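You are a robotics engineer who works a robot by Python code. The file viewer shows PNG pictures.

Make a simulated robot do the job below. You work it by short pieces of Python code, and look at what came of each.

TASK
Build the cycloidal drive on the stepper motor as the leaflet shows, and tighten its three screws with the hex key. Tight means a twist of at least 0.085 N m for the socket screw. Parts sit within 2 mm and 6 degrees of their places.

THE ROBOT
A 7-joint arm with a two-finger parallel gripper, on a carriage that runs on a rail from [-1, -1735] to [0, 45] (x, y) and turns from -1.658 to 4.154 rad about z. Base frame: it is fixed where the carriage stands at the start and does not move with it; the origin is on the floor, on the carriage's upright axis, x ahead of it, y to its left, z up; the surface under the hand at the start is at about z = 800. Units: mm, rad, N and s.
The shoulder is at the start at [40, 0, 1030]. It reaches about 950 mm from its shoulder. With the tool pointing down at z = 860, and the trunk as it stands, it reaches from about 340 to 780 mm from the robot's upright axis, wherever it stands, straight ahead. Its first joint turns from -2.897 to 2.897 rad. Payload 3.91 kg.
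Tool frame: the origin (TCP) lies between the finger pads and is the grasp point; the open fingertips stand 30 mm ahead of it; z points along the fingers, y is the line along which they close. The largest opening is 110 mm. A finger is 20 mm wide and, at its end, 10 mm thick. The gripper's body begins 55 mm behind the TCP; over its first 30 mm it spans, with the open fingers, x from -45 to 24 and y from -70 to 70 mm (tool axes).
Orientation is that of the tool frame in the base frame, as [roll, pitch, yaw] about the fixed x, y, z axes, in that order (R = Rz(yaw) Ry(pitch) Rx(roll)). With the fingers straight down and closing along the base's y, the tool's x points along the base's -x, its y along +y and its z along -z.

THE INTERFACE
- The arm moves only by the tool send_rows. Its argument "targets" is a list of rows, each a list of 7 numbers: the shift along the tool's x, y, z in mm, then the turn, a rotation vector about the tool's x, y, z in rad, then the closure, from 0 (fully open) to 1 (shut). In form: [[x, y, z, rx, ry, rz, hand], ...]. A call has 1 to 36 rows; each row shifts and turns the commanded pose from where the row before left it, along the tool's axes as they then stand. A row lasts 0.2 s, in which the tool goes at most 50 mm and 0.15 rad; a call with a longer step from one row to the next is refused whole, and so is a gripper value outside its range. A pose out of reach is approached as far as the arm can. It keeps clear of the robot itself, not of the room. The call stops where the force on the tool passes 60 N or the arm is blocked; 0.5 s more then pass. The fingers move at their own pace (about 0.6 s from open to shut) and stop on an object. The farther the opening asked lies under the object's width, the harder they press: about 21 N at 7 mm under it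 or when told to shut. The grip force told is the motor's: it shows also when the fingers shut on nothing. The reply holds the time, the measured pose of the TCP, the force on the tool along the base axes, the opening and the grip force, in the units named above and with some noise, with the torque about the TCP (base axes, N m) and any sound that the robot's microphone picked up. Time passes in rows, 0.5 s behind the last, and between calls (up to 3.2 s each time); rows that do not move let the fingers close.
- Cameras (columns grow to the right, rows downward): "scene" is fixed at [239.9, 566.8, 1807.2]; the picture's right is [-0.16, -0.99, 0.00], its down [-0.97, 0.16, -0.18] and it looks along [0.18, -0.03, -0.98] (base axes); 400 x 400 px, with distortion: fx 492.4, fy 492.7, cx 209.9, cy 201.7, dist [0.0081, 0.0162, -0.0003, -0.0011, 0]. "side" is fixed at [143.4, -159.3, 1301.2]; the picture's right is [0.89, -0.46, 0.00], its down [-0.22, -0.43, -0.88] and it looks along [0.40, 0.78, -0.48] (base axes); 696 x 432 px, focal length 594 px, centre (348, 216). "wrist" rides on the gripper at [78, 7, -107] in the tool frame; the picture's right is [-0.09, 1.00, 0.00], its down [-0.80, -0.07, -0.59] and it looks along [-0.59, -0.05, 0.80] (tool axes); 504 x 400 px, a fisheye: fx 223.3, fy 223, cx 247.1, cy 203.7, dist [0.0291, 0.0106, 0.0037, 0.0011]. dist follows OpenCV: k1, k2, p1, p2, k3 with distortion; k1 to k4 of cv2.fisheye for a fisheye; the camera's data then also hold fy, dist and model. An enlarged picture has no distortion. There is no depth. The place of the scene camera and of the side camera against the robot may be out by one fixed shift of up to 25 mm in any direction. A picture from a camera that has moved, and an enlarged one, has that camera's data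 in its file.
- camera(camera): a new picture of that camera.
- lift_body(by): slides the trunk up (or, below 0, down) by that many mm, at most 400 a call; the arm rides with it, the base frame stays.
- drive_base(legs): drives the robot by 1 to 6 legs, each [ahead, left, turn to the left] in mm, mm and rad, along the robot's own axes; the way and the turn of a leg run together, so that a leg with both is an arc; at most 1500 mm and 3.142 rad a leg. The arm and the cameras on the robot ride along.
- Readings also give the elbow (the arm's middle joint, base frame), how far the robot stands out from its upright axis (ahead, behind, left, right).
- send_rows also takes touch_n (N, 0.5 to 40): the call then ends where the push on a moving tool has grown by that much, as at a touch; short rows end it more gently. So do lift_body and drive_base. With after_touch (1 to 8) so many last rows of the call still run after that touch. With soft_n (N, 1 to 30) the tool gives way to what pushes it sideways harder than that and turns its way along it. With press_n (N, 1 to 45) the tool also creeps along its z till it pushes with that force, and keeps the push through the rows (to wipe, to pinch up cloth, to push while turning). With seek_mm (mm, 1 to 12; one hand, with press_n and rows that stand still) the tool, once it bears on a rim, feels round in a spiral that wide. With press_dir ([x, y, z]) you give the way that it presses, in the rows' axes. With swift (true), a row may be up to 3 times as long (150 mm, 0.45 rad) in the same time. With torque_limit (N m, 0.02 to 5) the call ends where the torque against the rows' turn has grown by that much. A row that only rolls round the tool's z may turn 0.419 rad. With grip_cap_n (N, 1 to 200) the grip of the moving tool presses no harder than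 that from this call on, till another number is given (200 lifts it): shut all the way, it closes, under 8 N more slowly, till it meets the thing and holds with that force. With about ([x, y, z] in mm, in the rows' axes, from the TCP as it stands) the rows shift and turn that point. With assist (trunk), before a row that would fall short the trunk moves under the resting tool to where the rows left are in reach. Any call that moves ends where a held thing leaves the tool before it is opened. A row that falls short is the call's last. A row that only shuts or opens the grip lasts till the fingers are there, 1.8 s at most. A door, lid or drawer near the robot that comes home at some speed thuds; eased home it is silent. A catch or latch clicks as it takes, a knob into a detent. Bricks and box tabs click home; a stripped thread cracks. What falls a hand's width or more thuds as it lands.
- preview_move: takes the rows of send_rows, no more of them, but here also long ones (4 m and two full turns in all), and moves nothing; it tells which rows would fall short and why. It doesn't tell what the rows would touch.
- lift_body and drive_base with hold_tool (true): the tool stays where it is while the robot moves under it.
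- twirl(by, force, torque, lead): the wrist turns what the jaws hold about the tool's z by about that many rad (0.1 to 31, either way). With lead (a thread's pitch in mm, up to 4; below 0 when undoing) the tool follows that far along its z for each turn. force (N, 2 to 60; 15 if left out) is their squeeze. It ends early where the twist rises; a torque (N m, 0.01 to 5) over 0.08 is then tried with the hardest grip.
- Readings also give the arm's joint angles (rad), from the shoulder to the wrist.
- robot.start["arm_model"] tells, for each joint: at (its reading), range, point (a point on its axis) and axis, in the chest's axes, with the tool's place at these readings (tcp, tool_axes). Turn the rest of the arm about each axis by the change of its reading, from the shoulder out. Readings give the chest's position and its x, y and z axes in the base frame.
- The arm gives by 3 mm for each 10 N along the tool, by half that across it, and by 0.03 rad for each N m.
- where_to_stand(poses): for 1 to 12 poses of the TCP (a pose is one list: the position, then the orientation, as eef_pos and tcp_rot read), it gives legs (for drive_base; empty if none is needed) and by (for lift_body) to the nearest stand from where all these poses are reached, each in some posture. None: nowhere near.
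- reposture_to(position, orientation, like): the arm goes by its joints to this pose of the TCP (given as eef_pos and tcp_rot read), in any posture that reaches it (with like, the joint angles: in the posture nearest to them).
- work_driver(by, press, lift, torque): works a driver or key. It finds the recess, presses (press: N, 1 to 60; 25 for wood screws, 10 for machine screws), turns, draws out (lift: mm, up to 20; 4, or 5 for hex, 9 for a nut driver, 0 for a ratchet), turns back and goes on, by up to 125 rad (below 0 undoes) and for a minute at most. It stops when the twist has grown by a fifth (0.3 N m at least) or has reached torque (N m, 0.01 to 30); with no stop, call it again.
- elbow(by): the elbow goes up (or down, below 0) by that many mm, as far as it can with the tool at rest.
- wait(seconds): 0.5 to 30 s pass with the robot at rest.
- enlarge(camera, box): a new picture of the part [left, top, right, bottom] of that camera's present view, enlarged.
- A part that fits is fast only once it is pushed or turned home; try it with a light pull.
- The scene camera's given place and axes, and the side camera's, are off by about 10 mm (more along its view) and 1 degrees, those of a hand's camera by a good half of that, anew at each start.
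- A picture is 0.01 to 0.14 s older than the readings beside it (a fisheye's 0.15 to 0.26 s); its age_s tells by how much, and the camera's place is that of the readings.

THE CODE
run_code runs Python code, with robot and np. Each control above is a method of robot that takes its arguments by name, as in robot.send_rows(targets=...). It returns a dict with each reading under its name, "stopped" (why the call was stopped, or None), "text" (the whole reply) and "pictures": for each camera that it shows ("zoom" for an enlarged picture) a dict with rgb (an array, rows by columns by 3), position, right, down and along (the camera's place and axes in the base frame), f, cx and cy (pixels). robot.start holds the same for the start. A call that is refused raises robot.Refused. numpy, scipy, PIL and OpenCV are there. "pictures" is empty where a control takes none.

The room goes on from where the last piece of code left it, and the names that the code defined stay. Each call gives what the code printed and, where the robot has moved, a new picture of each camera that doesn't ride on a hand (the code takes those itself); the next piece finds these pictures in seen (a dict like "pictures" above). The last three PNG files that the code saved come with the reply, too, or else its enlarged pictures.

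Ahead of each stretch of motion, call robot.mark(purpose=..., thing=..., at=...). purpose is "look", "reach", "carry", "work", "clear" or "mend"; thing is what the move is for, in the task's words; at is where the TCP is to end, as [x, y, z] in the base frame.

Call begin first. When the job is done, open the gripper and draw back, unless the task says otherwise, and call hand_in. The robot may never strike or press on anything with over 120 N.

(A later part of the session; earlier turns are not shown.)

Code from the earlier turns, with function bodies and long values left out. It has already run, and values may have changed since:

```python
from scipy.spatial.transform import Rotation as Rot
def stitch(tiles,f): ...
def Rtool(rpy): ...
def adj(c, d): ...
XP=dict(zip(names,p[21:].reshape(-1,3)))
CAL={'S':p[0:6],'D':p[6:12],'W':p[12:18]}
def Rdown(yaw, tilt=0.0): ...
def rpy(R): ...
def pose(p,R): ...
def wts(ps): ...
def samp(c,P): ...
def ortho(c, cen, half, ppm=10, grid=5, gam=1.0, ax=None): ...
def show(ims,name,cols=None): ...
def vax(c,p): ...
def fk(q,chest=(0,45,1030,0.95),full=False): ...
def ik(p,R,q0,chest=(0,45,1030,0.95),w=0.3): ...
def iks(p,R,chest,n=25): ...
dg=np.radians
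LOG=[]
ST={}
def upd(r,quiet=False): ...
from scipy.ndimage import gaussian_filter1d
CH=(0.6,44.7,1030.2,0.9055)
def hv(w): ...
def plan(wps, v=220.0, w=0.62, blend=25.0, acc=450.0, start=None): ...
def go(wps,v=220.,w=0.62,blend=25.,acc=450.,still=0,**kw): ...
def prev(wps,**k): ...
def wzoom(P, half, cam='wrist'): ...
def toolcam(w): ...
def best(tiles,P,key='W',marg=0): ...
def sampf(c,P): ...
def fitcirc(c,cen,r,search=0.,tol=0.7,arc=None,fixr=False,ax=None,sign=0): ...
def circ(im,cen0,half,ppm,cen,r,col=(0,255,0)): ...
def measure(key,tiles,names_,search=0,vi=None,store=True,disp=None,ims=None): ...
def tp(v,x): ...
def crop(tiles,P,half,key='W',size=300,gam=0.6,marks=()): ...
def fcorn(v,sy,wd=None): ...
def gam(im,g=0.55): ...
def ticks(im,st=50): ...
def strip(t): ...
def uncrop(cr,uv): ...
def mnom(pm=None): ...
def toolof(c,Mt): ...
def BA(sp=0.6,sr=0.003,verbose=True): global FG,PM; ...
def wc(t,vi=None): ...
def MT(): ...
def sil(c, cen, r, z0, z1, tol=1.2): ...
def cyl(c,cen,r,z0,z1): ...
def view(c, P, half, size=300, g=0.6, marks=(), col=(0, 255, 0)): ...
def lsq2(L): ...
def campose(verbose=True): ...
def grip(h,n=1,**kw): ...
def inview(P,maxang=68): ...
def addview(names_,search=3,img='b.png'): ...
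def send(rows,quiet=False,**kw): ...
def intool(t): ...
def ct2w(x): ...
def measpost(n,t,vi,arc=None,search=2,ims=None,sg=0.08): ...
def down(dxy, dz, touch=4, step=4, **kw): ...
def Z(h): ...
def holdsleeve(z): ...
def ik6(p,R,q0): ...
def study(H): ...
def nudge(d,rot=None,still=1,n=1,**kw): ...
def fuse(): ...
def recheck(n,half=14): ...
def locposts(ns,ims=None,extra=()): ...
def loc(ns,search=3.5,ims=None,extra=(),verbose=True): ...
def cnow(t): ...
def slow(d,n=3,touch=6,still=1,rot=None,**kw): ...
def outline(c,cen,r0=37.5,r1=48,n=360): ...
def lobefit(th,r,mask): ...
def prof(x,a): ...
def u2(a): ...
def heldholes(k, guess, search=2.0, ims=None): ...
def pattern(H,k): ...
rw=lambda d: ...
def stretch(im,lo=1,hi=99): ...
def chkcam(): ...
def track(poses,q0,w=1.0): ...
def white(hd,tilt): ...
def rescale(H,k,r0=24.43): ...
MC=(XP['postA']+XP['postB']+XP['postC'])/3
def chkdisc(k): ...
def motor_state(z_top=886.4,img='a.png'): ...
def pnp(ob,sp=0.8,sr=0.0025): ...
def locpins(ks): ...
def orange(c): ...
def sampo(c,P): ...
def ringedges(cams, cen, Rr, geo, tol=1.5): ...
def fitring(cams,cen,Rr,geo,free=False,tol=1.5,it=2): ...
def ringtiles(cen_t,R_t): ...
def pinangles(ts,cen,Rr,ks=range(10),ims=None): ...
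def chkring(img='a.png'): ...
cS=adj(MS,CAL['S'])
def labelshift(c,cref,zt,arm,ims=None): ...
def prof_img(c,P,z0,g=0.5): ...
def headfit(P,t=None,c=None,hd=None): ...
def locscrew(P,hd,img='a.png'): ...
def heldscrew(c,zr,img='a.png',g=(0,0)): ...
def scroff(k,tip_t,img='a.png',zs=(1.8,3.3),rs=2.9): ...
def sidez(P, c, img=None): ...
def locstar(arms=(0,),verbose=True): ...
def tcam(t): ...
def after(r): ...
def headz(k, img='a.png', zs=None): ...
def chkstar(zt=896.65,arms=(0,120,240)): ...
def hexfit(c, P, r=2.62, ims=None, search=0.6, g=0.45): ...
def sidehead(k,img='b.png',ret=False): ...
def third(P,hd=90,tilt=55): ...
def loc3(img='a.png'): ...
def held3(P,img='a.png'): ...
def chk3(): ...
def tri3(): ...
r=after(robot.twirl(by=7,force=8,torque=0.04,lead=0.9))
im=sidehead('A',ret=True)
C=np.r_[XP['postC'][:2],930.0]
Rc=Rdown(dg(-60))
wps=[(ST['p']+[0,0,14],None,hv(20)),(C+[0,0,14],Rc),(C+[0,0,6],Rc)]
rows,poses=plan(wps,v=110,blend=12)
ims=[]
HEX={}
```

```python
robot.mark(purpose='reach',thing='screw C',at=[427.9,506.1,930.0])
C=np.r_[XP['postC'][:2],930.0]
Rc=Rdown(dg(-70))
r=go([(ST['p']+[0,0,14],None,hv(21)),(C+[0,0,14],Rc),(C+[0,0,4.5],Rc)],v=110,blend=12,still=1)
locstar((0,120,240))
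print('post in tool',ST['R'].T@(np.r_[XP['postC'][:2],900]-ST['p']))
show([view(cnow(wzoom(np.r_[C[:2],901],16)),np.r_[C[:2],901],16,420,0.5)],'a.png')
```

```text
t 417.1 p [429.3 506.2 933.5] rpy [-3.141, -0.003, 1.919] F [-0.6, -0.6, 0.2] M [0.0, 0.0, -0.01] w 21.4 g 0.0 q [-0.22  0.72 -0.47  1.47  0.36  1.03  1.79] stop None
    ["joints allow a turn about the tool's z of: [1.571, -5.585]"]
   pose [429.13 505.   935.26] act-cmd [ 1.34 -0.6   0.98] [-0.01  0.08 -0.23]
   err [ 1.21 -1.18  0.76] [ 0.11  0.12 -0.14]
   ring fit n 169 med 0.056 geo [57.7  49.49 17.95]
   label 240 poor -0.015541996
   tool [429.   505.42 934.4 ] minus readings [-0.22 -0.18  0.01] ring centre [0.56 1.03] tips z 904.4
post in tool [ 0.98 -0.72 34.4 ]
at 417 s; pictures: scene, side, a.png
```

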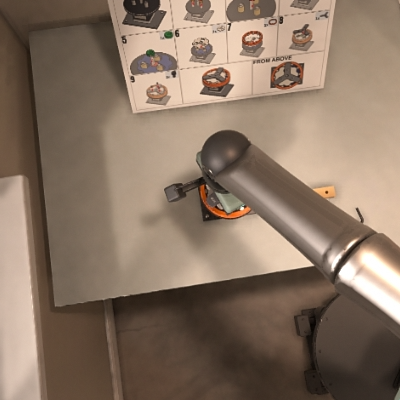

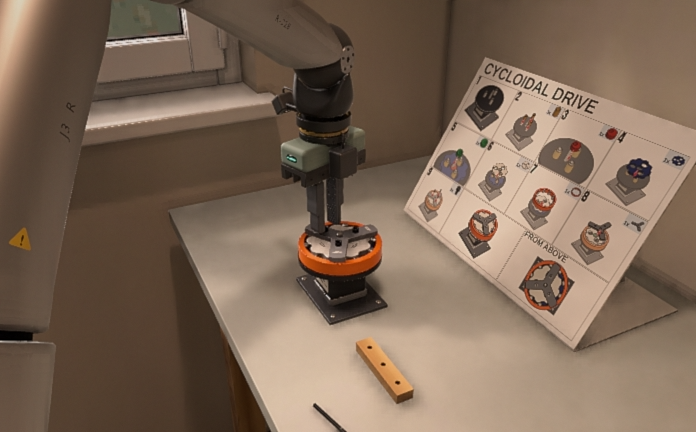

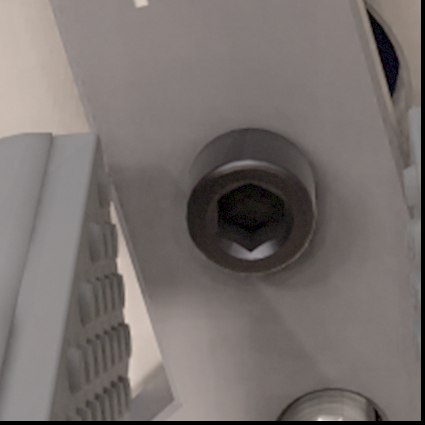

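```python
r=slow(np.r_[XP['postC'][:2],930.0]-ST['p'],n=2,touch=6,still=1)
locstar((0,120))
pt=ST['R'].T@(np.r_[XP['postC'][:2],900]-ST['p']); print('post in tool',pt)
tz=ct2w([0,0,30])[2]
if np.hypot(*pt[:2])<1.3 and 897.8<tz<901.2 and not r['stopped']:
    robot.mark(purpose='work',thing='screw C (run it in by the fingers)',at=[427.9,506.1,929.5])
    r=after(robot.twirl(by=9,force=8,torque=0.04,lead=0.8))
    print(r['text'])
    print(ST['p'], ct2w([0,0,30]))
im=sidehead('C',ret=True); show([im],'a.png')
```

```text
t 417.9 p [428.3 507.4 929.7] rpy [-3.141, -0.004, 1.917] F [0.2, -0.9, 0.1] M [-0.04, 0.01, -0.02] w 21.4 g 0.0 q [-0.22  0.73 -0.47  1.47  0.36  1.03  1.79] stop None
    ["joints allow a turn about the tool's z of: [1.571, -5.585]"]
   pose [427.76 507.36 931.33] act-cmd [1.04 1.01 1.44] [-0.06  0.07 -0.39]
   ring fit n 166 med 0.092 geo [57.7  49.49 17.95]
   tool [428.29 506.63 931.22] minus readings [ 0.26 -0.75  0.71] ring centre [0.49 1.06] tips z 901.22
post in tool [-0.39 -0.47 31.22]
   side: head C top 902.58 miss [ 0.98 -0.43]
at 418 s; pictures: scene, side, a.png
```

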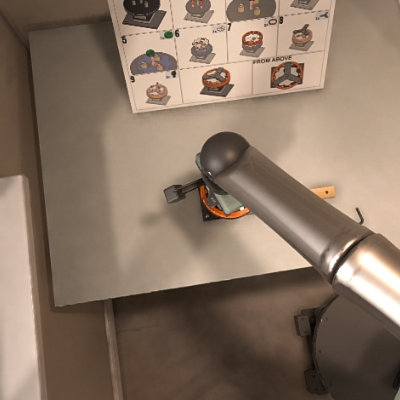

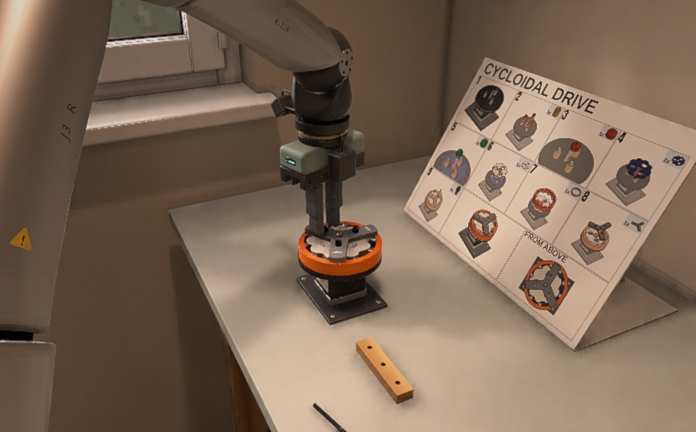

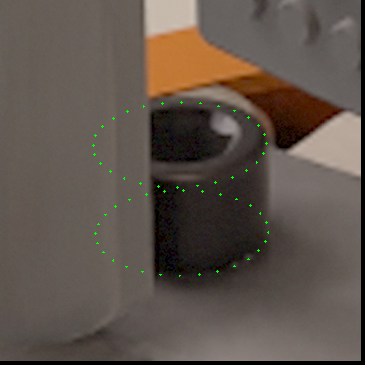

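```python
robot.mark(purpose='work',thing='screw C (run it in by the fingers)',at=[427.9,506.1,930])
r=after(robot.twirl(by=9,force=8,torque=0.04,lead=1.2))
print(r['text'])
print(ST['p'], ct2w([0,0,30]))
ims=[sidehead(k,ret=True) for k in 'ABC']; show(ims,'a.png')
```

```text
t 438.2 p [427.7 506.1 929.9] rpy [3.141, -0.003, 1.795] F [0.2, -0.1, -0.1] M [0.0, 0.0, 0.02] w 15.1 g 0.0 q [-0.23  0.73 -0.49  1.48  0.38  1.02  1.9 ] stop the twist at the wrist rose to the torque asked for
    ['mean force: [0.16, -0.15, -0.23]', 'fingers rolled: 3.595', 'strokes: 3', 'stopped: the twist at the wrist rose to the torque asked for']
time: 438.2
eef_pos: [427.7, 506.1, 929.9]
tcp_rot: [3.141, -0.003, 1.795]
ft_force: [0.2, -0.1, -0.1]
mean force: [0.16, -0.15, -0.23]
moment: [0.0, 0.0, 0.02]
width: 15.1
grasp_force: 0.0
joint angles: [-0.232, 0.733, -0.492, 1.477, 0.382, 1.025, 1.901]
elbow: [158.0, 320.9, 1290.5]
trunk travel left (down, up): [-476.0, 114.0]
robot x, y, heading: [0.1, 40.9, 0.904]
stands out: [707.0, 1638.0, 282.0, 1320.0]
chest position: [-1.0, 45.3, 1031.0]
chest axes: [[0.6173, 0.7868, 0.0], [-0.7868, 0.6173, 0.0], [0.0, 0.0, 1.0]]
fingers rolled: 3.595
strokes: 3
stopped: the twist at the wrist rose to the torque asked for
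[428.17 505.06 929.28] [428.16 505.16 899.28]
   side: head A top 902.4 miss [ 0.07 -0.03]
   side: head B top 900.93 miss [-1.25  0.64]
   side: head C top 902.33 miss [ 0.08 -0.04]
at 438 s; pictures: scene, side, a.png
```

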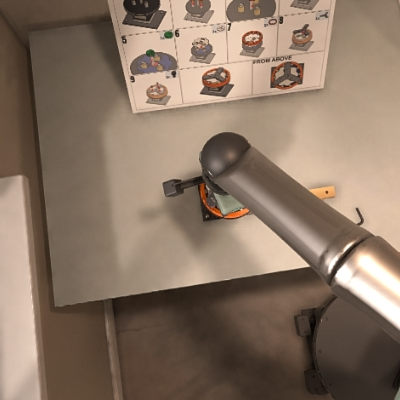

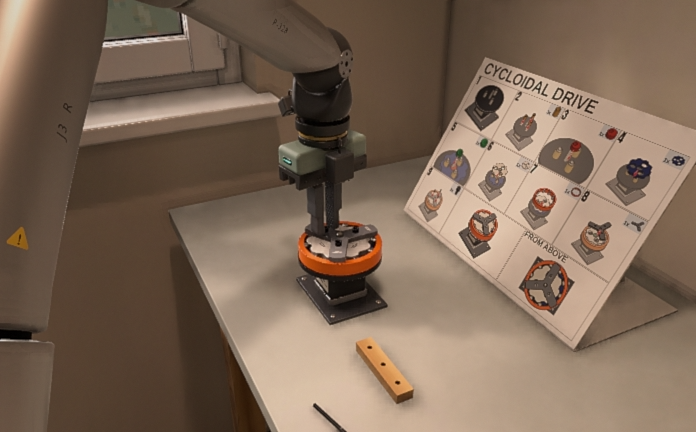

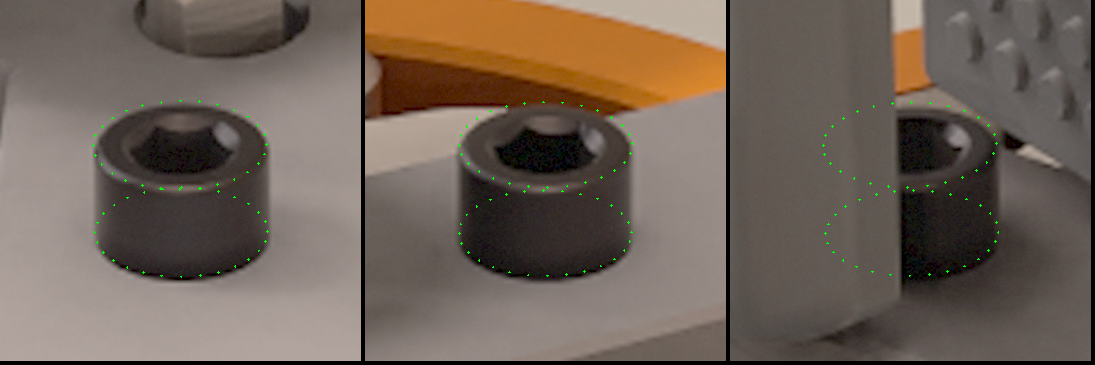

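```python
fuse(); locstar((0,120),verbose=True)
def stack(P,half,n=6,cam='wrist'):
    ts=[wzoom(P,half,cam) for _ in range(n)]
    t=dict(ts[0]); t['rgb']=np.mean([x['rgb'].astype(np.float32) for x in ts],0).round().astype(np.uint8); return t
ims=[]
P=np.r_[XP['postC'][:2],902.0]
t=stack(P,9); c=tcam(t); res=hexfit(c,P,ims=ims,search=1.2); print(res); HEX['C']=res[0]
ims.append(view(c,P,7,290,0.4))
K0=np.array([340.,258,802.5])
zs=adj(stack(K0,62,4,'scene'),CAL['S'])
show(ims,'a.png')
show([ortho(cS,K0,60,5,10,0.7),ortho(zs,K0,60,5,10,0.7)],'b.png')
```

```text
ring fit n 156 med 0.027 geo [57.7  49.49 17.95]
   tool [427.75 505.99 929.48] minus readings [-0.07  0.15 -0.27] ring centre [0.74 0.51] tips z 899.48
(np.float64(14.0), array([428.07, 506.18, 902.  ]), np.float32(0.61), np.float32(0.38))
at 438 s; pictures: a.png, b.png
```

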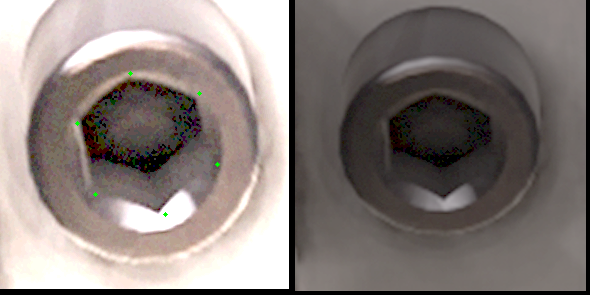

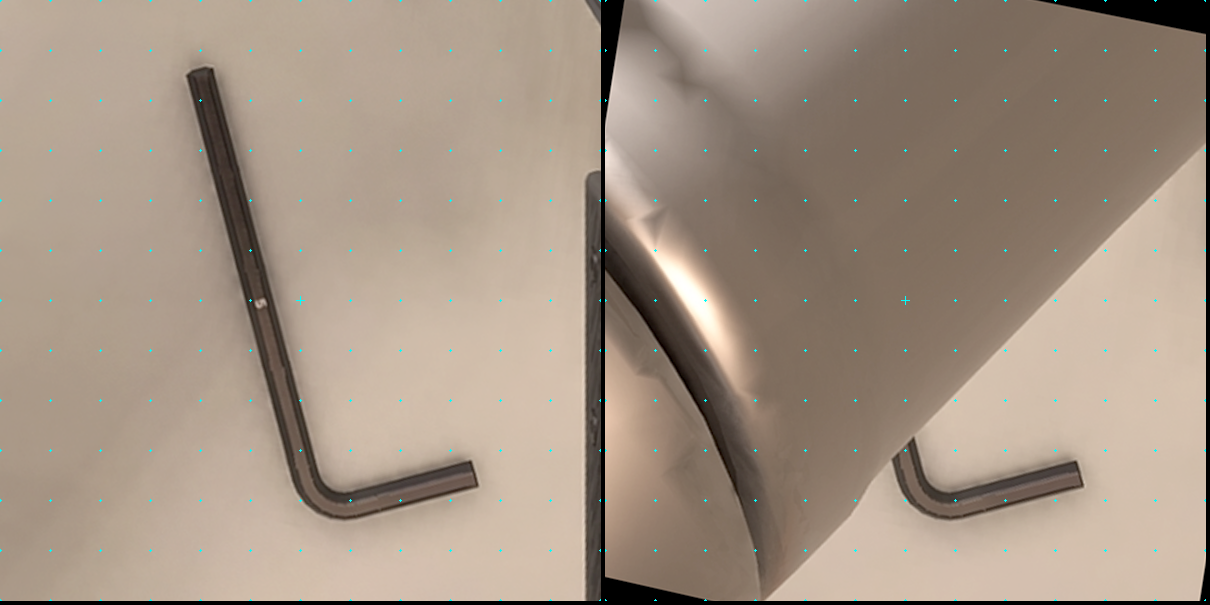

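```python
am=robot.start['arm_model']
print(am)
print(CH)
r=robot.camera(camera='wrist'); print(r['text'])
show([np.zeros((4,4,3),np.uint8)],'a.png')
```

```text
{'at': [-0.26738, 0.23126, 0.62605, 1.71042, -0.14207, 1.24477, 0.92642], 'range': [[-2.86234, 2.86234], [-1.46608, 2.05949], [-2.56563, 2.56563], [0.03491, 2.56563], [-2.86234, 2.86234], [-2.00713, 2.00713], [-3.00197, 3.00197]], 'point': [[40.0, 0.0, -160.0], [40.0, 0.0, 0.0], [65.2, 6.9, 111.0], [146.9, 52.2, 362.9], [224.0, 145.9, 361.5], [363.3, 331.3, 283.3], [363.4, 331.3, 213.3]], 'axis': [[0.0, 0.0, -1.0], [-0.2642, 0.9645, 0.0], [0.2211, 0.0606, 0.9734], [-0.7641, 0.6309, 0.1343], [0.5693, 0.7575, -0.3195], [-0.7994, 0.6008, 0.0001], [0.0004, 0.0008, -1.0]], 'slides': [False, False, False, False, False, False, False], 'tcp': [363.4, 331.4, 78.3], 'tool_axes': [[-1.0, 0.0001, -0.0004], [0.0001, 1.0, 0.0008], [0.0004, 0.0008, -1.0]]}
(0.6, 44.7, 1030.2, 0.9055)
taken
at 438 s; pictures: a.png
```

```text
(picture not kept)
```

```python
KT=np.array([320.0,303.6,802.5]); KH=104.8; g_=68.
Pk=KT-g_*u2(KH); Pk[2]=830.6; Rk=Rdown(dg(KH-180)); print(Pk)
def Hpose(k,h,ztip,tip=np.array([68.,0,28.])):
    R=Rdown(dg(h),dg(90)); return np.r_[XP['post'+k][:2],ztip]-R@tip,R
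w1=[(ST['p']+[0,0,25],None),(np.r_[Pk[:2]+[15,40],915],Rk),(Pk+[0,0,30],Rk),(Pk,Rk)]
rows,poses=plan(w1); qs=track(poses,ST['q']); print(qs[-1]); qk=qs[-1][:7]
np.set_printoptions(linewidth=160)
for h in (10,70,130):
    p,R=Hpose('A',h,920)
    rows,poses=plan([(Pk+[0,0,50],Rk),(p+[-30,-60,20],R),(p,R)],start=(Pk,Rk)); qs=track(poses,qk); print('h',h,len(rows)); print(np.round(qs[::3],2)); q=qs[-1][:7]
    for hh in range(h,h-81,-20):
        p,R=Hpose('A',hh,900); q,e=ik(p,R,q,CH,w=1.0); q,e=ik(p,R,q,CH,w=1.0); print('    ',hh,np.round(q,2),round(e,2),np.round(fk(q,CH,True)[2][[3,5]]).tolist())
```

```text
[337.37 237.86 830.6 ]
[ 0.06  0.46 -0.41  2.36  0.48  0.39  1.34  0.  ]
h 10 22
[[ 0.04  0.44 -0.44  2.36  0.46  0.42  1.36  0.  ]
 [-0.29  0.32 -0.67  2.36  0.12  0.45  1.66  0.  ]
 [-0.81  0.41 -1.03  2.38 -0.22  0.36  1.94  0.  ]
 [-1.14  0.66 -1.28  2.39 -0.35  0.24  2.03  0.  ]
 [-1.3   0.98 -1.4   2.41 -0.4   0.09  2.05  0.  ]
 [-1.38  1.35 -1.49  2.43 -0.39 -0.12  2.04  0.  ]
 [-1.38  1.73 -1.57  2.45 -0.28 -0.35  1.99  0.  ]
 [-1.29  1.76 -1.55  2.24 -0.27 -0.24  2.01  0.  ]]
     10 [-1.29  1.81 -1.52  2.23 -0.23 -0.23  2.03] 0.0 [[-162.0, 397.0, 940.0], [198.0, 423.0, 968.0]]
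     -10 [-1.24  1.61 -1.43  1.99 -0.23  0.34  1.91] 0.0 [[-150.0, 415.0, 1011.0], [198.0, 504.0, 968.0]]
     -30 [-1.1   1.54 -1.39  1.7  -0.17  0.85  1.82] 0.0 [[-100.0, 437.0, 1034.0], [226.0, 580.0, 968.0]]
     -50 [-0.89  1.54 -1.37  1.36 -0.12  1.33  1.77] 0.0 [[-24.0, 455.0, 1034.0], [278.0, 642.0, 968.0]]
     -70 [-0.64  1.56 -1.36  0.97 -0.09  1.8   1.75] 0.0 [[72.0, 455.0, 1025.0], [348.0, 683.0, 968.0]]
h 70 28
[[ 0.04  0.44 -0.43  2.36  0.46  0.42  1.36  0.  ]
 [-0.15  0.28 -0.57  2.4   0.23  0.39  1.49  0.  ]
 [-0.47  0.24 -0.8   2.49 -0.01  0.13  1.57  0.  ]
 [-0.75  0.28 -1.04  2.56  0.14 -0.14  1.24  5.33]
 [ 0.16  0.17 -0.04  2.56  0.59 -0.42  0.46 25.5 ]
 [ 1.23  0.39  1.07  2.56  0.47 -0.72  0.05 40.69]
 [ 1.61  1.53  1.6   2.56  0.43 -1.05 -1.29 40.62]
 [ 1.69  2.05  1.69  2.56  0.44 -0.87 -2.07 16.36]
 [ 1.72  1.94  1.65  2.48  0.48 -0.53 -2.28  0.  ]
 [ 1.54  1.99  1.65  2.32  0.4  -0.51 -2.3   0.  ]]
     70 [ 1.56  2.03  1.61  2.31  0.36 -0.49 -2.32] 0.0 [[320.0, -101.0, 864.0], [348.0, 245.0, 968.0]]
     50 [ 1.41  2.05  1.57  2.42 -0.1  -1.02 -1.99] 0.0 [[339.0, -53.0, 855.0], [278.0, 285.0, 968.0]]
     30 [ 1.15  2.05  1.58  2.39 -0.33 -1.56 -1.92] 0.0 [[362.0, 31.0, 856.0], [226.0, 347.0, 968.0]]
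     10 [ 0.89  2.04  1.65  2.23 -0.49 -1.98 -1.94] 0.0 [[365.0, 120.0, 861.0], [198.0, 423.0, 968.0]]
     -10 [ 0.81  2.05  1.67  2.06 -0.64 -2.   -1.96] 50.43 [[359.0, 147.0, 859.0], [221.0, 468.0, 952.0]]
h 130 29
[[  0.04   0.44  -0.43   2.36   0.46   0.42   1.36   0.  ]
 [ -0.08   0.39  -0.57   2.23   0.32   0.73   1.63   0.  ]
 [ -0.06   0.53  -0.59   2.02   0.36   1.11   1.85   0.  ]
 [ -0.     0.66  -0.59   1.82   0.44   1.44   2.05   0.  ]
 [  0.07   0.78  -0.59   1.66   0.55   1.74   2.28   0.  ]
 [  0.13   0.87  -0.58   1.56   0.71   1.97   2.54   0.  ]
 [  0.38   0.85  -0.27   1.53   0.8    2.     2.98   0.  ]
 [  0.3    0.84  -0.44   1.69   1.06   2.     2.99  48.93]
 [  0.29   0.83  -0.47   1.86   1.29   2.     2.99 100.  ]
 [  0.26   0.91  -0.43   1.81   1.51   2.     2.99 134.25]]
     130 [ 0.26  0.96 -0.43  1.77  1.53  2.    2.99] 131.4 [[299.0, 264.0, 1219.0], [515.0, 241.0, 930.0]]
     110 [ 1.45  1.87  1.66  1.82  2.68 -0.7   1.82] 0.0 [[356.0, -81.0, 921.0], [508.0, 245.0, 968.0]]
     90 [ 1.56  1.75  1.51  2.09  2.66 -0.14  1.87] 0.0 [[344.0, -122.0, 960.0], [428.0, 231.0, 968.0]]
     70 [1.53 1.61 1.4  2.31 2.81 0.48 1.79] 0.0 [[355.0, -115.0, 1009.0], [348.0, 245.0, 968.0]]
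     50 [1.16 1.06 1.06 2.41 2.85 1.25 2.33] 1.75 [[362.0, 21.0, 1201.0], [279.0, 284.0, 966.0]]
at 438 s; pictures: none, as the robot has not moved
```

```python
def longrows(wps,start=None):
    p0,R0=start if start else (ST['p'],ST['R']); rows=[]
    for wp in wps:
        p,R=np.array(wp[0],float),(R0 if wp[1] is None else wp[1])
        rows.append([float(a) for a in np.r_[R0.T@(p-p0),Rot.from_matrix(R0.T@R).as_rotvec(),0.8]]); p0,R0=p,R
    return rows
pA,RA=Hpose('A',5,920)
wps=w1+[(Pk+[0,0,60],Rk),(pA+[-30,-60,20],RA),(pA,RA)]+[Hpose('A',h,900) for h in (5,-10,-25,-40,-55)]+[Hpose('B',h,900) for h in (-30,0,-20,-40,-55)]+[Hpose('C',h,900) for h in (-30,15,-10,-30,-50)]
r=robot.preview_move(targets=longrows(wps)); print(r['text'])
print([ (round(l['time']),np.round(l['elbow'])) for l in LOG[-12:] if 'elbow' in l])
```

```text
every row is in reach
[(312, array([ 290.,  205., 1279.])), (315, array([ 223.,  186., 1339.])), (316, array([ 229.,  188., 1337.])), (317, array([ 230.,  186., 1334.])), (318, array([ 231.,  194., 1330.])), (323, array([ 177.,  267., 1322.])), (325, array([ 182.,  274., 1318.])), (386, array([ 126.,  336., 1292.])), (416, array([ 151.,  302., 1309.])), (417, array([ 157.,  320., 1292.])), (418, array([ 163.,  319., 1293.])), (438, array([ 158.,  321., 1290.]))]
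at 438 s; pictures: scene, side
```

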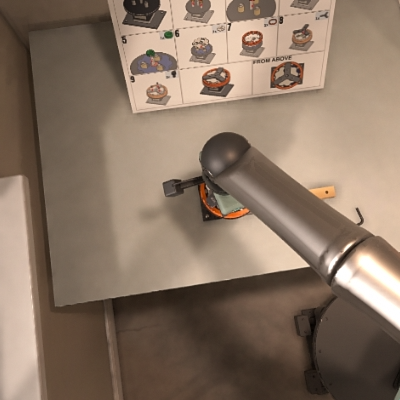

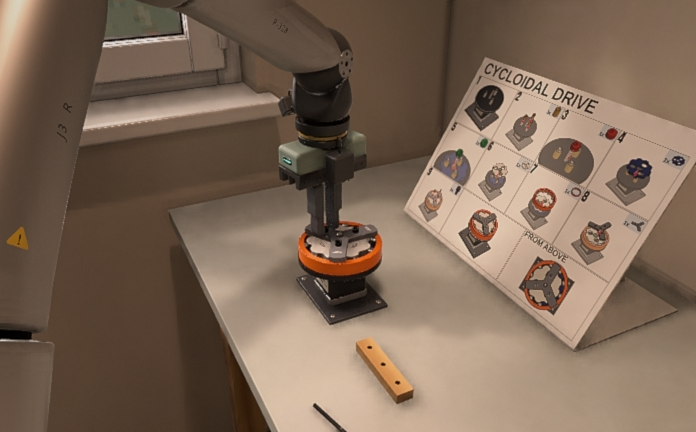

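```python
robot.mark(purpose='reach',thing='hex key',at=[float(a) for a in Pk])
p0=ST['p'].copy()
r=go([(p0+[0,0,30],None,hv(24)),(np.r_[p0[:2]+[-28,-85],958],Rk),(Pk+[0,0,50],Rk),(Pk+[0,0,13],Rk)],v=220,blend=30,still=2)
fuse(); print(ST['p'],ct2w([0,0,30]))
w=robot.camera(camera='wrist')['pictures']['wrist']
t=wzoom(KT-45*u2(KH),55); c=tcam(t)
show([w['rgb'],ortho(c,K0,55,4,10,0.7),ortho(cS,K0,55,4,10,0.7)],'a.png')
```

```text
t 440.9 p [337.6 236.  843. ] rpy [-3.141, 0.004, 1.825] F [1.3, -0.4, -0.6] M [0.01, -0.02, 0.01] w 24.2 g 0.0 q [ 0.02  0.43 -0.46  2.36  0.46  0.43  1.36] stop None
    ['mean force: [-0.28, -0.23, -0.46]', "joints allow a turn about the tool's z of: [2.269, -5.934]"]
   pose [336.15 236.56 842.82] act-cmd [-1.19 -0.53 -0.52] [-0.14 -0.02 -0.04]
   err [-1.22 -1.3  -0.78] [-0.12 -0.01 -0.13]
[336.88 236.28 842.91] [336.88 236.19 812.91]
at 441 s; pictures: scene, side, a.png
```

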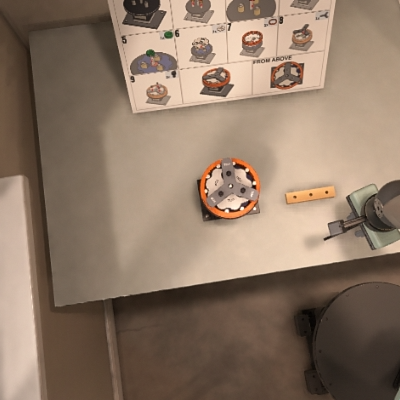

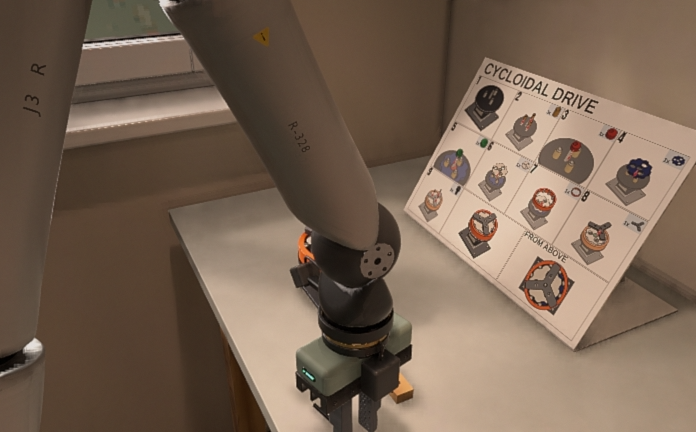

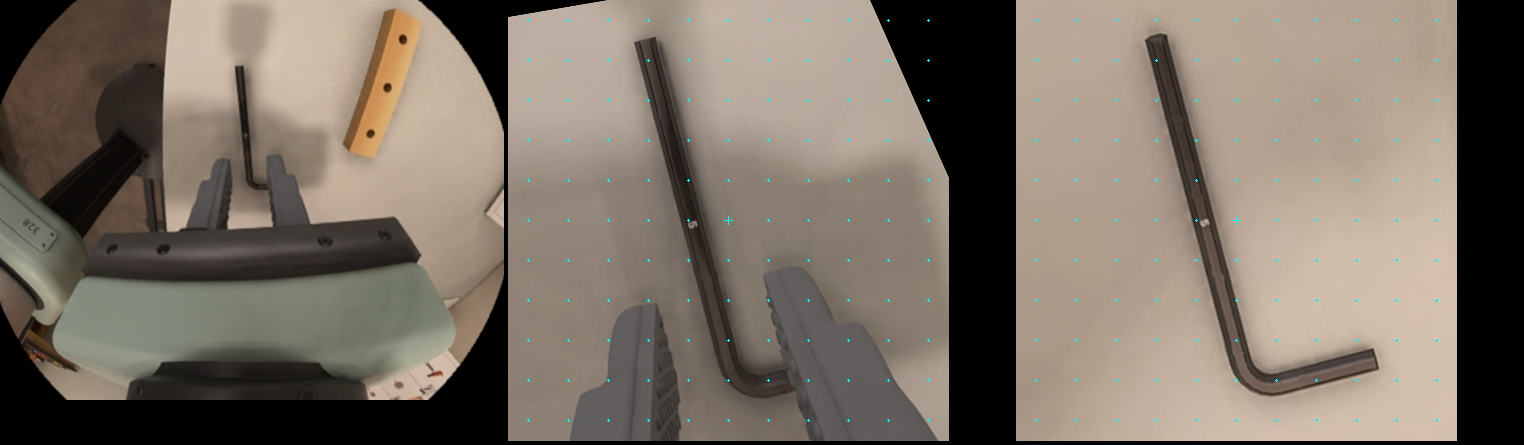

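```python
res=loc(['bh1','bh2','bh3']); print(res); print(ST['p'],ct2w([0,0,30]))
ims=[]
for k in 'ABC':
    P=np.r_[XP['post'+k][:2],902.0]
    c=adj(stack(P,12,8,'scene'),CAL['S']); print(k,hexfit(c,P,ims=ims,search=0.9))
t=stack(KT-45*u2(KH),50,2); c=tcam(t)
# key edges in the wrist picture
def keyline(c,P0,d,ss,z=802.5):
    n=np.array([d[1],-d[0],0]); out=[]
    for s in ss:
        u=np.arange(-7,7.01,.05); pr=sampf(c,P0+s*d+u[:,None]*n).sum(1); g=gaussian_filter1d(pr,3,order=1)
        a=u[g.argmin()]; b=u[g.argmax()]; out.append((s,(a+b)/2,b-a))
    return np.array(out)
o=keyline(c,KT,-u2(KH),np.arange(4,72,6.)); print(o)
show(ims,'a.png')
```

```text
bh1 [-1.39  0.16] 3.39 0.004 
   bh2 [-1.34  0.09] 3.39 0.002 
   bh3 [-1.36 -0.03] 3.38 0.001 
   pnp [-0.01  0.04  0.05] [ 1.38 -0.02  0.48] res 0.37
(array([337.65, 236.53, 842.42]), array([[-0.25,  0.97,  0.  ],
       [ 0.97,  0.25, -0.  ],
       [-0.  ,  0.  , -1.  ]]))
[337.65 236.53 842.42] [337.69 236.46 812.42]
A (np.float64(1.0), array([428.18, 464.27, 902.  ]), np.float32(0.43), np.float32(0.28))
B (np.float64(56.0), array([464.08, 484.23, 902.  ]), np.float32(0.47), np.float32(0.3))
C (np.float64(13.0), array([427.02, 505.73, 902.  ]), np.float32(0.4), np.float32(0.27))
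[[ 4.    0.25  5.3 ]
 [10.    0.25  5.3 ]
 [16.    0.3   5.3 ]
 [22.    0.27  5.35]
 [28.    0.3   5.3 ]
 [34.    0.32  5.35]
 [40.    0.4   5.4 ]
 [46.    0.37  5.35]
 [52.    0.35  5.3 ]
 [58.    0.35  5.3 ]
 [64.    0.4   5.3 ]
 [70.    0.4   5.3 ]]
at 441 s; pictures: a.png
```

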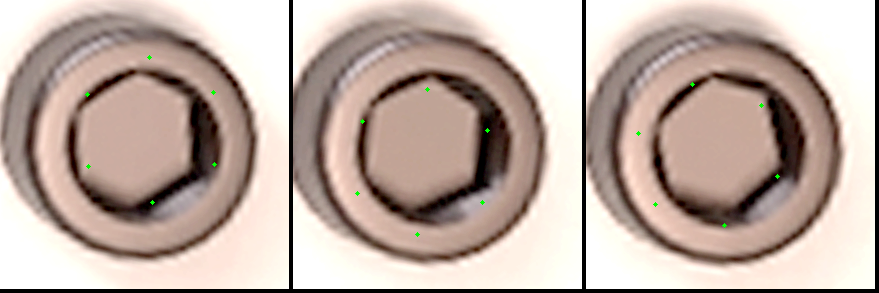

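```python
ST['h']=hv(15)
rows=[rw([-0.1,0.25,-3.0])]*3+[rw([0,0,-0.9])]*5
r=send(rows,touch_n=2.5)
print(r['text'])
loc(['bh1','bh2','bh3']); print(ST['p'],ct2w([0,0,30]))
t=wzoom(np.r_[Pk[:2],803],20)
show([t['rgb']],'a.png')
```

```text
t 442.9 p [336.8 239.4 831.1] rpy [-3.141, 0.004, 1.825] F [-0.1, -0.2, -0.4] M [0.02, -0.03, -0.03] w 14.9 g 0.0 q [ 0.04  0.47 -0.42  2.36  0.5   0.39  1.33] stop None
    ["joints allow a turn about the tool's z of: [2.269, -5.934]"]
   pose [337.54 237.8  829.36] act-cmd [ 0.51 -0.07 -0.48] [-0.17  0.01 -0.01]
time: 442.9
eef_pos: [336.8, 239.4, 831.1]
tcp_rot: [-3.141, 0.004, 1.825]
ft_force: [-0.1, -0.2, -0.4]
moment: [0.02, -0.03, -0.03]
width: 14.9
grasp_force: 0.0
joint angles: [0.044, 0.468, -0.424, 2.36, 0.496, 0.394, 1.332]
elbow: [168.8, 220.1, 1356.2]
joints allow a turn about the tool's z of: [2.269, -5.934]
trunk travel left (down, up): [-476.0, 114.0]
robot x, y, heading: [0.1, 40.9, 0.904]
stands out: [438.0, 1638.0, 281.0, 1320.0]
chest position: [-1.0, 45.3, 1031.0]
chest axes: [[0.6173, 0.7868, 0.0], [-0.7868, 0.6173, 0.0], [0.0, 0.0, 1.0]]
   bh1 [-0.32 -1.24] 3.36 0.002 
   bh2 [-0.28 -0.98] 3.35 0.003 
   bh3 [-0.26 -0.83] 3.35 0.001 
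   pnp [ 0.07  0.03 -0.  ] [-0.11 -0.25 -1.01] res 0.34
[337.35 238.73 829.93] [337.34 238.68 799.93]
at 443 s; pictures: scene, side, a.png
```

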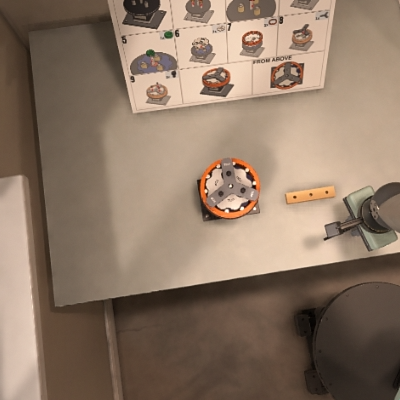

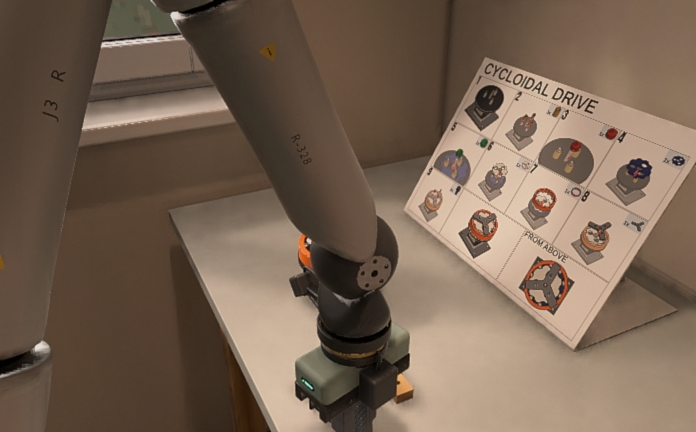

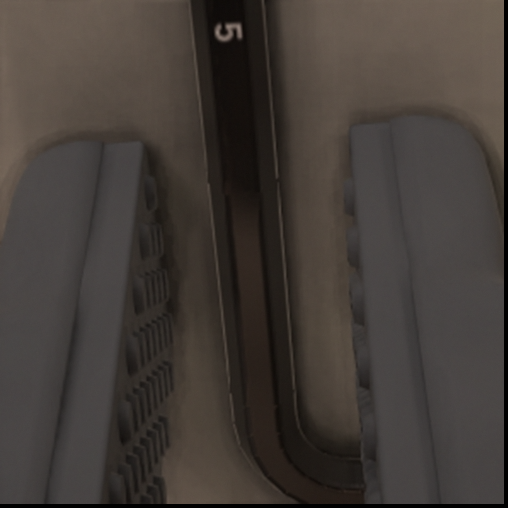

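```python
r=send([rw([0,0,-0.6])]*3+[Z(ST['h'])]*2,touch_n=2.0)
loc(['bh1','bh2','bh3']); print(ST['p'],ct2w([0,0,30]))
show([np.zeros((4,4,3),np.uint8)],'a.png')
```

```text
t 444.2 p [336.8 239.7 830.9] rpy [-3.141, 0.004, 1.825] F [0.3, -0.2, 1.0] M [0.03, 0.01, 0.0] w 14.9 g 0.2 q [ 0.04  0.47 -0.42  2.36  0.5   0.39  1.33] stop stopped in row 4: the force on the tool changed by as much as was asked; the commanded pose now lies on the row's line, as far along as the tool got
    ["joints allow a turn about the tool's z of: [2.269, -5.934]", "stopped in row 4: the force on the tool changed by as much as was asked; the commanded pose now lies on the row's line, as far along as the tool got"]
   pose [337.56 238.01 829.25] act-cmd [0.54 0.13 1.22] [-0.17 -0.01 -0.02]
   bh1 [ 0.16 -1.09] 3.37 0.001 
   bh2 [ 0.22 -0.99] 3.37 0.002 
   bh3 [ 0.21 -0.96] 3.36 0.001 
   pnp [ 0.08  0.01 -0.02] [-0.18 -0.54 -0.68] res 0.19
[337.24 238.95 829.38] [337.24 238.92 799.38]
at 444 s; pictures: scene, side, a.png
```

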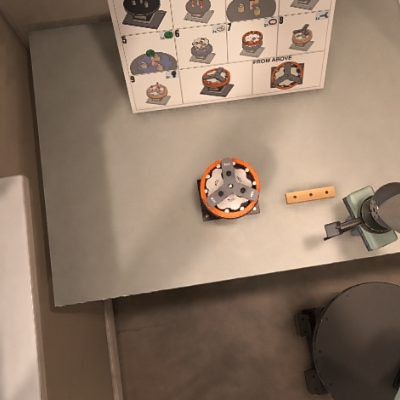

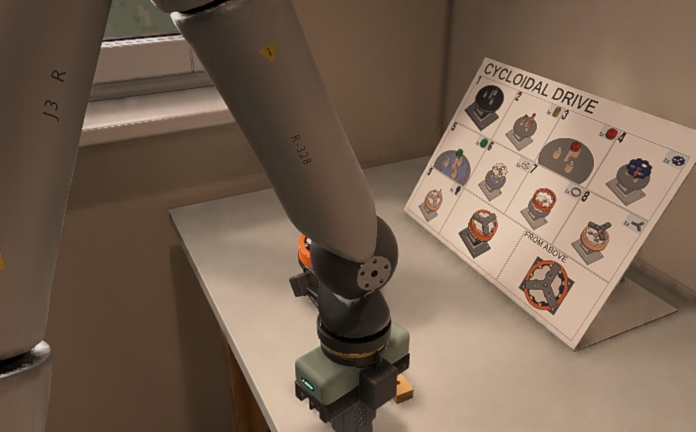

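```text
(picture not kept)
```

```python
PICK=(ST['p'].copy(),ST['R'].copy())
r=send([Z(1.0)]*2,grip_cap_n=200)
print(r['text'])
loc(['bh1','bh2','bh3']); print(ST['p'],ct2w([0,0,30]))
t=stack(KT-45*u2(KH),50,2); c=tcam(t)
o=keyline(c,KT,-u2(KH),np.arange(4,56,6.)); print(o)
t2=wzoom(np.r_[Pk[:2],803],20)
KEYPIC0=(t,c,ST['p'].copy(),ST['R'].copy())
show([t['rgb'],t2['rgb']],'a.png')
```

```text
t 444.9 p [336.8 239.6 830.9] rpy [-3.141, 0.004, 1.825] F [-0.2, -0.1, 0.0] M [0.01, 0.02, 0.01] w 4.9 g 21.6 q [ 0.04  0.47 -0.42  2.36  0.5   0.39  1.33] stop None
    ['mean force: [0.25, 0.09, -0.13]', "joints allow a turn about the tool's z of: [2.269, -5.934]"]
   pose [337.55 237.91 829.25] act-cmd [0.53 0.03 1.21] [-0.17 -0.01 -0.03]
time: 444.9
eef_pos: [336.8, 239.6, 830.9]
tcp_rot: [-3.141, 0.004, 1.825]
ft_force: [-0.2, -0.1, 0.0]
mean force: [0.25, 0.09, -0.13]
moment: [0.01, 0.02, 0.01]
width: 4.9
grasp_force: 21.6
joint angles: [0.044, 0.469, -0.422, 2.36, 0.497, 0.393, 1.332]
elbow: [168.8, 220.1, 1356.2]
joints allow a turn about the tool's z of: [2.269, -5.934]
trunk travel left (down, up): [-476.0, 114.0]
robot x, y, heading: [0.1, 40.9, 0.904]
stands out: [438.0, 1638.0, 282.0, 1320.0]
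chest position: [-1.0, 45.3, 1031.0]
chest axes: [[0.6173, 0.7868, 0.0], [-0.7868, 0.6173, 0.0], [0.0, 0.0, 1.0]]
   bh1 [ 0.14 -1.17] 3.37 0.001 
   bh2 [ 0.17 -1.05] 3.37 0.001 
   bh3 [ 0.21 -1.03] 3.37 0.002 
   pnp [ 0.09  0.02 -0.02] [-0.16 -0.57 -0.71] res 0.26
[337.25 238.92 829.37] [337.24 238.88 799.37]
[[ 4.   -0.2   5.3 ]
 [10.   -0.18  5.25]
 [16.   -0.15  5.3 ]
 [22.   -0.15  5.3 ]
 [28.   -0.13  5.25]
 [34.   -0.1   5.3 ]
 [40.   -0.05  5.4 ]
 [46.   -0.08  5.25]
 [52.   -0.08  5.25]]
at 445 s; pictures: scene, side, a.png
```

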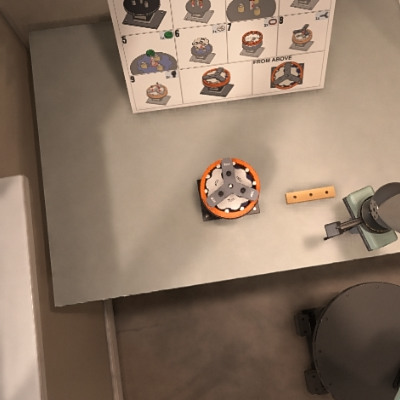

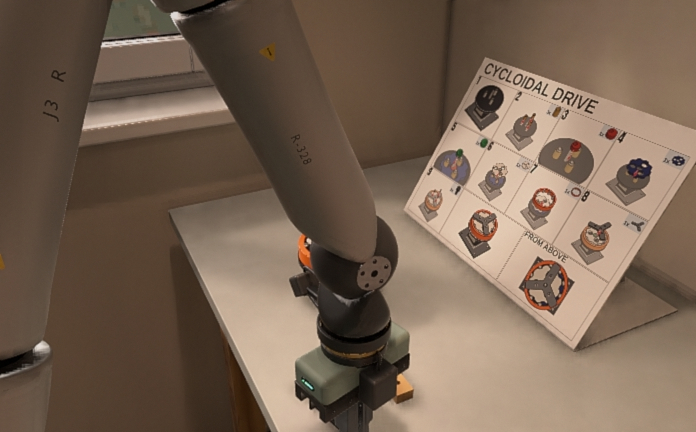

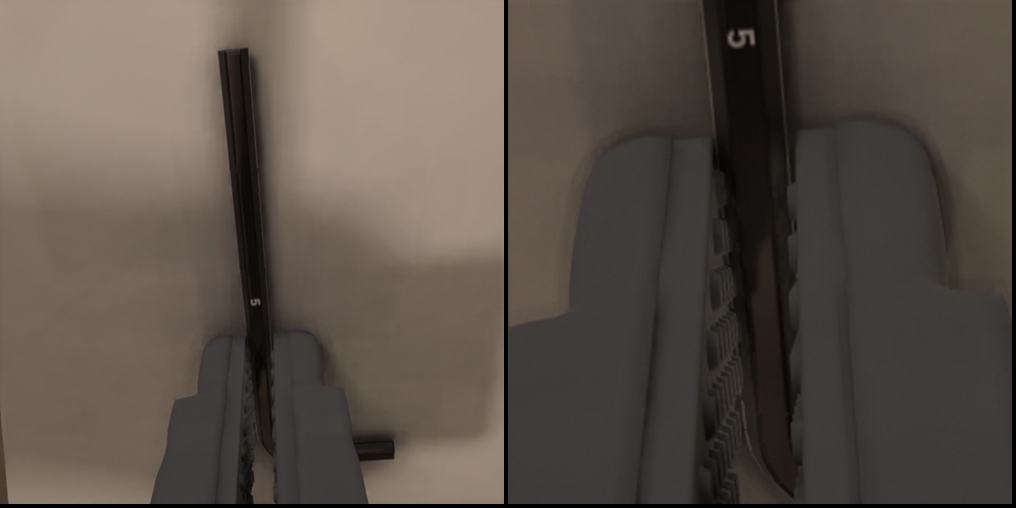

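```python
t=stack(KT,10,4); c=tcam(t); d=u2(KH); n=np.array([d[1],-d[0],0])
s=np.arange(-6,6,.05); pr=np.mean([sampf(c,np.r_[KT[:2],804.6]+s[:,None]*d+a*n).sum(1) for a in (-.5,0,.5,1.)],0); se=s[gaussian_filter1d(pr,3,order=1).argmax()]
tipw=np.r_[KT[:2],802.3]+se*d+0.2*n; TIP=ST['R'].T@(tipw-ST['p']); print('tip',tipw,TIP)
g0=np.r_[KT[:2],802.3]-52*d+0.08*n; AXK=ST['R'].T@(tipw-g0); AXK/=np.linalg.norm(AXK); print('axis in tool',AXK)
hb=[np.array([x,y,z]) for x in (55,119) for y in (-25,40) for z in (-130,-95)]+[np.array([x,y,z]) for x in (-45,24) for y in (-70,0,70) for z in (-55,-85,-130)]+[np.array([x,y,30]) for x in (-10,10) for y in (-13,13)]+[TIP,np.array([-24,33,27.])]
hb=np.array(hb)
def clear(poses):
    out=[]
    for p,R in poses:
        W=p+hb@R.T; rr=np.hypot(*(W[:,:2]-MC[:2]).T); dd=np.hypot(np.maximum(rr-59,0),np.maximum(W[:,2]-903,0))
        out.append((W[:,2].min()-800,dd.min(),dd.argmin()))
    return np.array(out)
pA,RA=Hpose('A',4,911,TIP); print(pA)
wps=[(ST['p']+[0,0,45],None),(pA+[-22,-45,18],RA),(pA+[0,0,16],RA),(pA,RA)]
rows,poses=plan(wps,v=200,w=0.6,blend=30); cl=clear(poses); qs=track(poses,ST['q'])
for (p,R),a,q in zip(poses,cl,qs): print(np.round(p),np.round(p+R@TIP),np.round(a),np.round(q[:7],2))
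print(robot.preview_move(targets=rows)['text'])
show([ortho(c,np.r_[KT[:2],804.6],8,20,2,0.6)],'a.png')
```

```text
tip [320.21 303.6  802.3 ] [66.92 -0.06 27.01]
axis in tool [ 1.  0. -0.]
[400.93 461.85 977.92]
[337. 239. 838.] [320. 304. 811.] [ 8. 99.  7.] [ 0.02  0.44 -0.45  2.36  0.47  0.42  1.35]
[337. 239. 863.] [320. 304. 836.] [ 33. 109.   7.] [-0.04  0.38 -0.51  2.35  0.4   0.48  1.42]
[339. 247. 880.] [321. 309. 849.] [ 48. 113.   7.] [-0.17  0.35 -0.59  2.35  0.28  0.48  1.53]
[341. 257. 887.] [322. 317. 851.] [ 51. 112.   7.] [-0.32  0.35 -0.69  2.35  0.15  0.45  1.65]
[344. 268. 894.] [324. 324. 853.] [ 53. 112.   7.] [-0.49  0.37 -0.8   2.35  0.04  0.42  1.75]
[346. 278. 901.] [326. 330. 856.] [ 56. 111.  23.] [-0.65  0.41 -0.91  2.35 -0.06  0.4   1.84]
[349. 289. 908.] [330. 337. 858.] [ 58. 105.  23.] [-0.8   0.47 -1.02  2.35 -0.13  0.38  1.89]
[351. 299. 916.] [333. 343. 861.] [ 61. 100.  23.] [-0.92  0.54 -1.1   2.35 -0.18  0.35  1.93]
[354. 310. 923.] [338. 349. 865.] [65. 97. 23.] [-1.01  0.62 -1.17  2.34 -0.22  0.33  1.96]
[356. 320. 930.] [343. 356. 869.] [69. 96. 23.] [-1.09  0.7  -1.22  2.34 -0.25  0.3   1.98]
[359. 331. 937.] [348. 362. 873.] [73. 95. 23.] [-1.16  0.8  -1.27  2.34 -0.27  0.27  1.99]
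[361. 341. 944.] [354. 368. 878.] [78. 86. 30.] [-1.21  0.89 -1.31  2.33 -0.3   0.24  2.  ]
[364. 352. 951.] [360. 374. 883.] [83. 78. 30.] [-1.25  0.99 -1.34  2.33 -0.32  0.2   2.01]
[366. 362. 959.] [367. 381. 889.] [89. 68. 30.] [-1.29  1.1  -1.37  2.33 -0.33  0.15  2.02]
[369. 373. 966.] [374. 387. 895.] [84. 59. 30.] [-1.31  1.21 -1.4   2.33 -0.34  0.1   2.02]
[371. 383. 973.] [381. 394. 902.] [80. 49. 30.] [-1.34  1.32 -1.43  2.33 -0.35  0.05  2.02]
[374. 394. 980.] [389. 401. 910.] [77. 40. 30.] [-1.35  1.44 -1.46  2.33 -0.35 -0.01  2.02]
[376. 404. 987.] [397. 409. 918.] [76. 32. 30.] [-1.36  1.56 -1.49  2.33 -0.34 -0.07  2.02]
[379. 416. 994.] [405. 419. 927.] [77. 29. 30.] [-1.36  1.68 -1.52  2.33 -0.32 -0.13  2.02]
[393. 445. 994.] [420. 447. 927.] [75. 24. 30.] [-1.31  1.69 -1.53  2.24 -0.32 -0.1   2.01]
[400. 460. 985.] [427. 462. 918.] [66. 15. 30.] [-1.29  1.7  -1.52  2.18 -0.31 -0.06  2.02]
[401. 462. 978.] [428. 464. 911.] [59.  8. 30.] [-1.29  1.71 -1.51  2.17 -0.31 -0.06  2.03]
every row is in reach
at 445 s; pictures: scene, side, a.png
```

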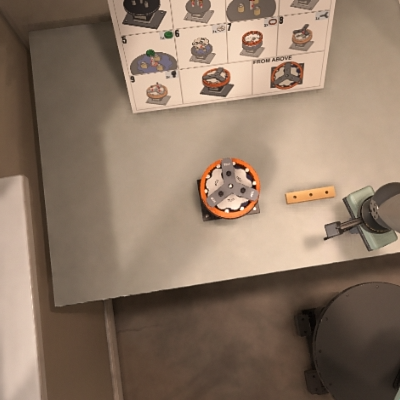

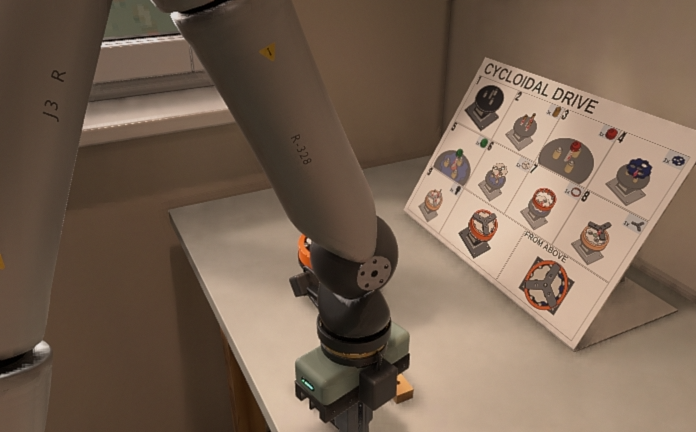

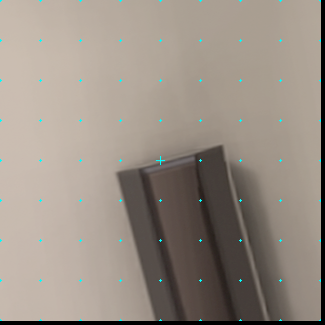

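```python
pA,RA=Hpose('A',5,913,TIP)
robot.mark(purpose='carry',thing='hex key (to screw A)',at=[float(a) for a in Hpose('A',5,900,TIP)[0]])
r=go([(ST['p']+[0,0,45],None),(pA+[-22,-45,18],RA),(pA+[0,0,16],RA),(pA,RA)],v=180,w=0.55,blend=30,still=2)
print(r['text']); fuse(); print('tip',ct2w(TIP))
w=robot.camera(camera='wrist')['pictures']['wrist']
PA=np.r_[XP['postA'][:2],905.]
t=wzoom(PA,22); zd=wzoom(PA+[0,0,40],60,'side')
show([w['rgb'],t['rgb'],zd['rgb']],'a.png')
```

```text
t 450.2 p [402.9 461.8 978. ] rpy [-1.095, 1.568, -1.009] F [-0.3, -0.6, 0.6] M [0.02, 0.01, 0.0] w 4.9 g 21.2 q [-1.28  1.74 -1.51  2.18 -0.4  -0.09  2.13] stop None
    ['mean force: [-0.2, 0.42, -0.71]', "joints allow a turn about the tool's z of: [2.967, -1.92]"]
   pose [402.1  461.03 979.45] act-cmd [1.39 0.89 0.56] [-0.12 -0.18 -0.08]
   err [ 1.13 -0.35 -0.47] [-0.04 -0.17 -0.07]
time: 450.2
eef_pos: [402.9, 461.8, 978.0]
tcp_rot: [-1.095, 1.568, -1.009]
ft_force: [-0.3, -0.6, 0.6]
mean force: [-0.2, 0.42, -0.71]
moment: [0.02, 0.01, 0.0]
width: 4.9
grasp_force: 21.2
joint angles: [-1.283, 1.735, -1.515, 2.176, -0.396, -0.089, 2.133]
elbow: [-161.1, 404.1, 967.9]
joints allow a turn about the tool's z of: [2.967, -1.92]
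trunk travel left (down, up): [-476.0, 114.0]
robot x, y, heading: [0.1, 40.9, 0.904]
stands out: [607.0, 1638.0, 425.0, 1320.0]
chest position: [-1.0, 45.3, 1031.1]
chest axes: [[0.6173, 0.7868, 0.0], [-0.7868, 0.6173, 0.0], [0.0, 0.0, 1.0]]
tip [429.57 463.57 911.86]
at 450 s; pictures: scene, side
```

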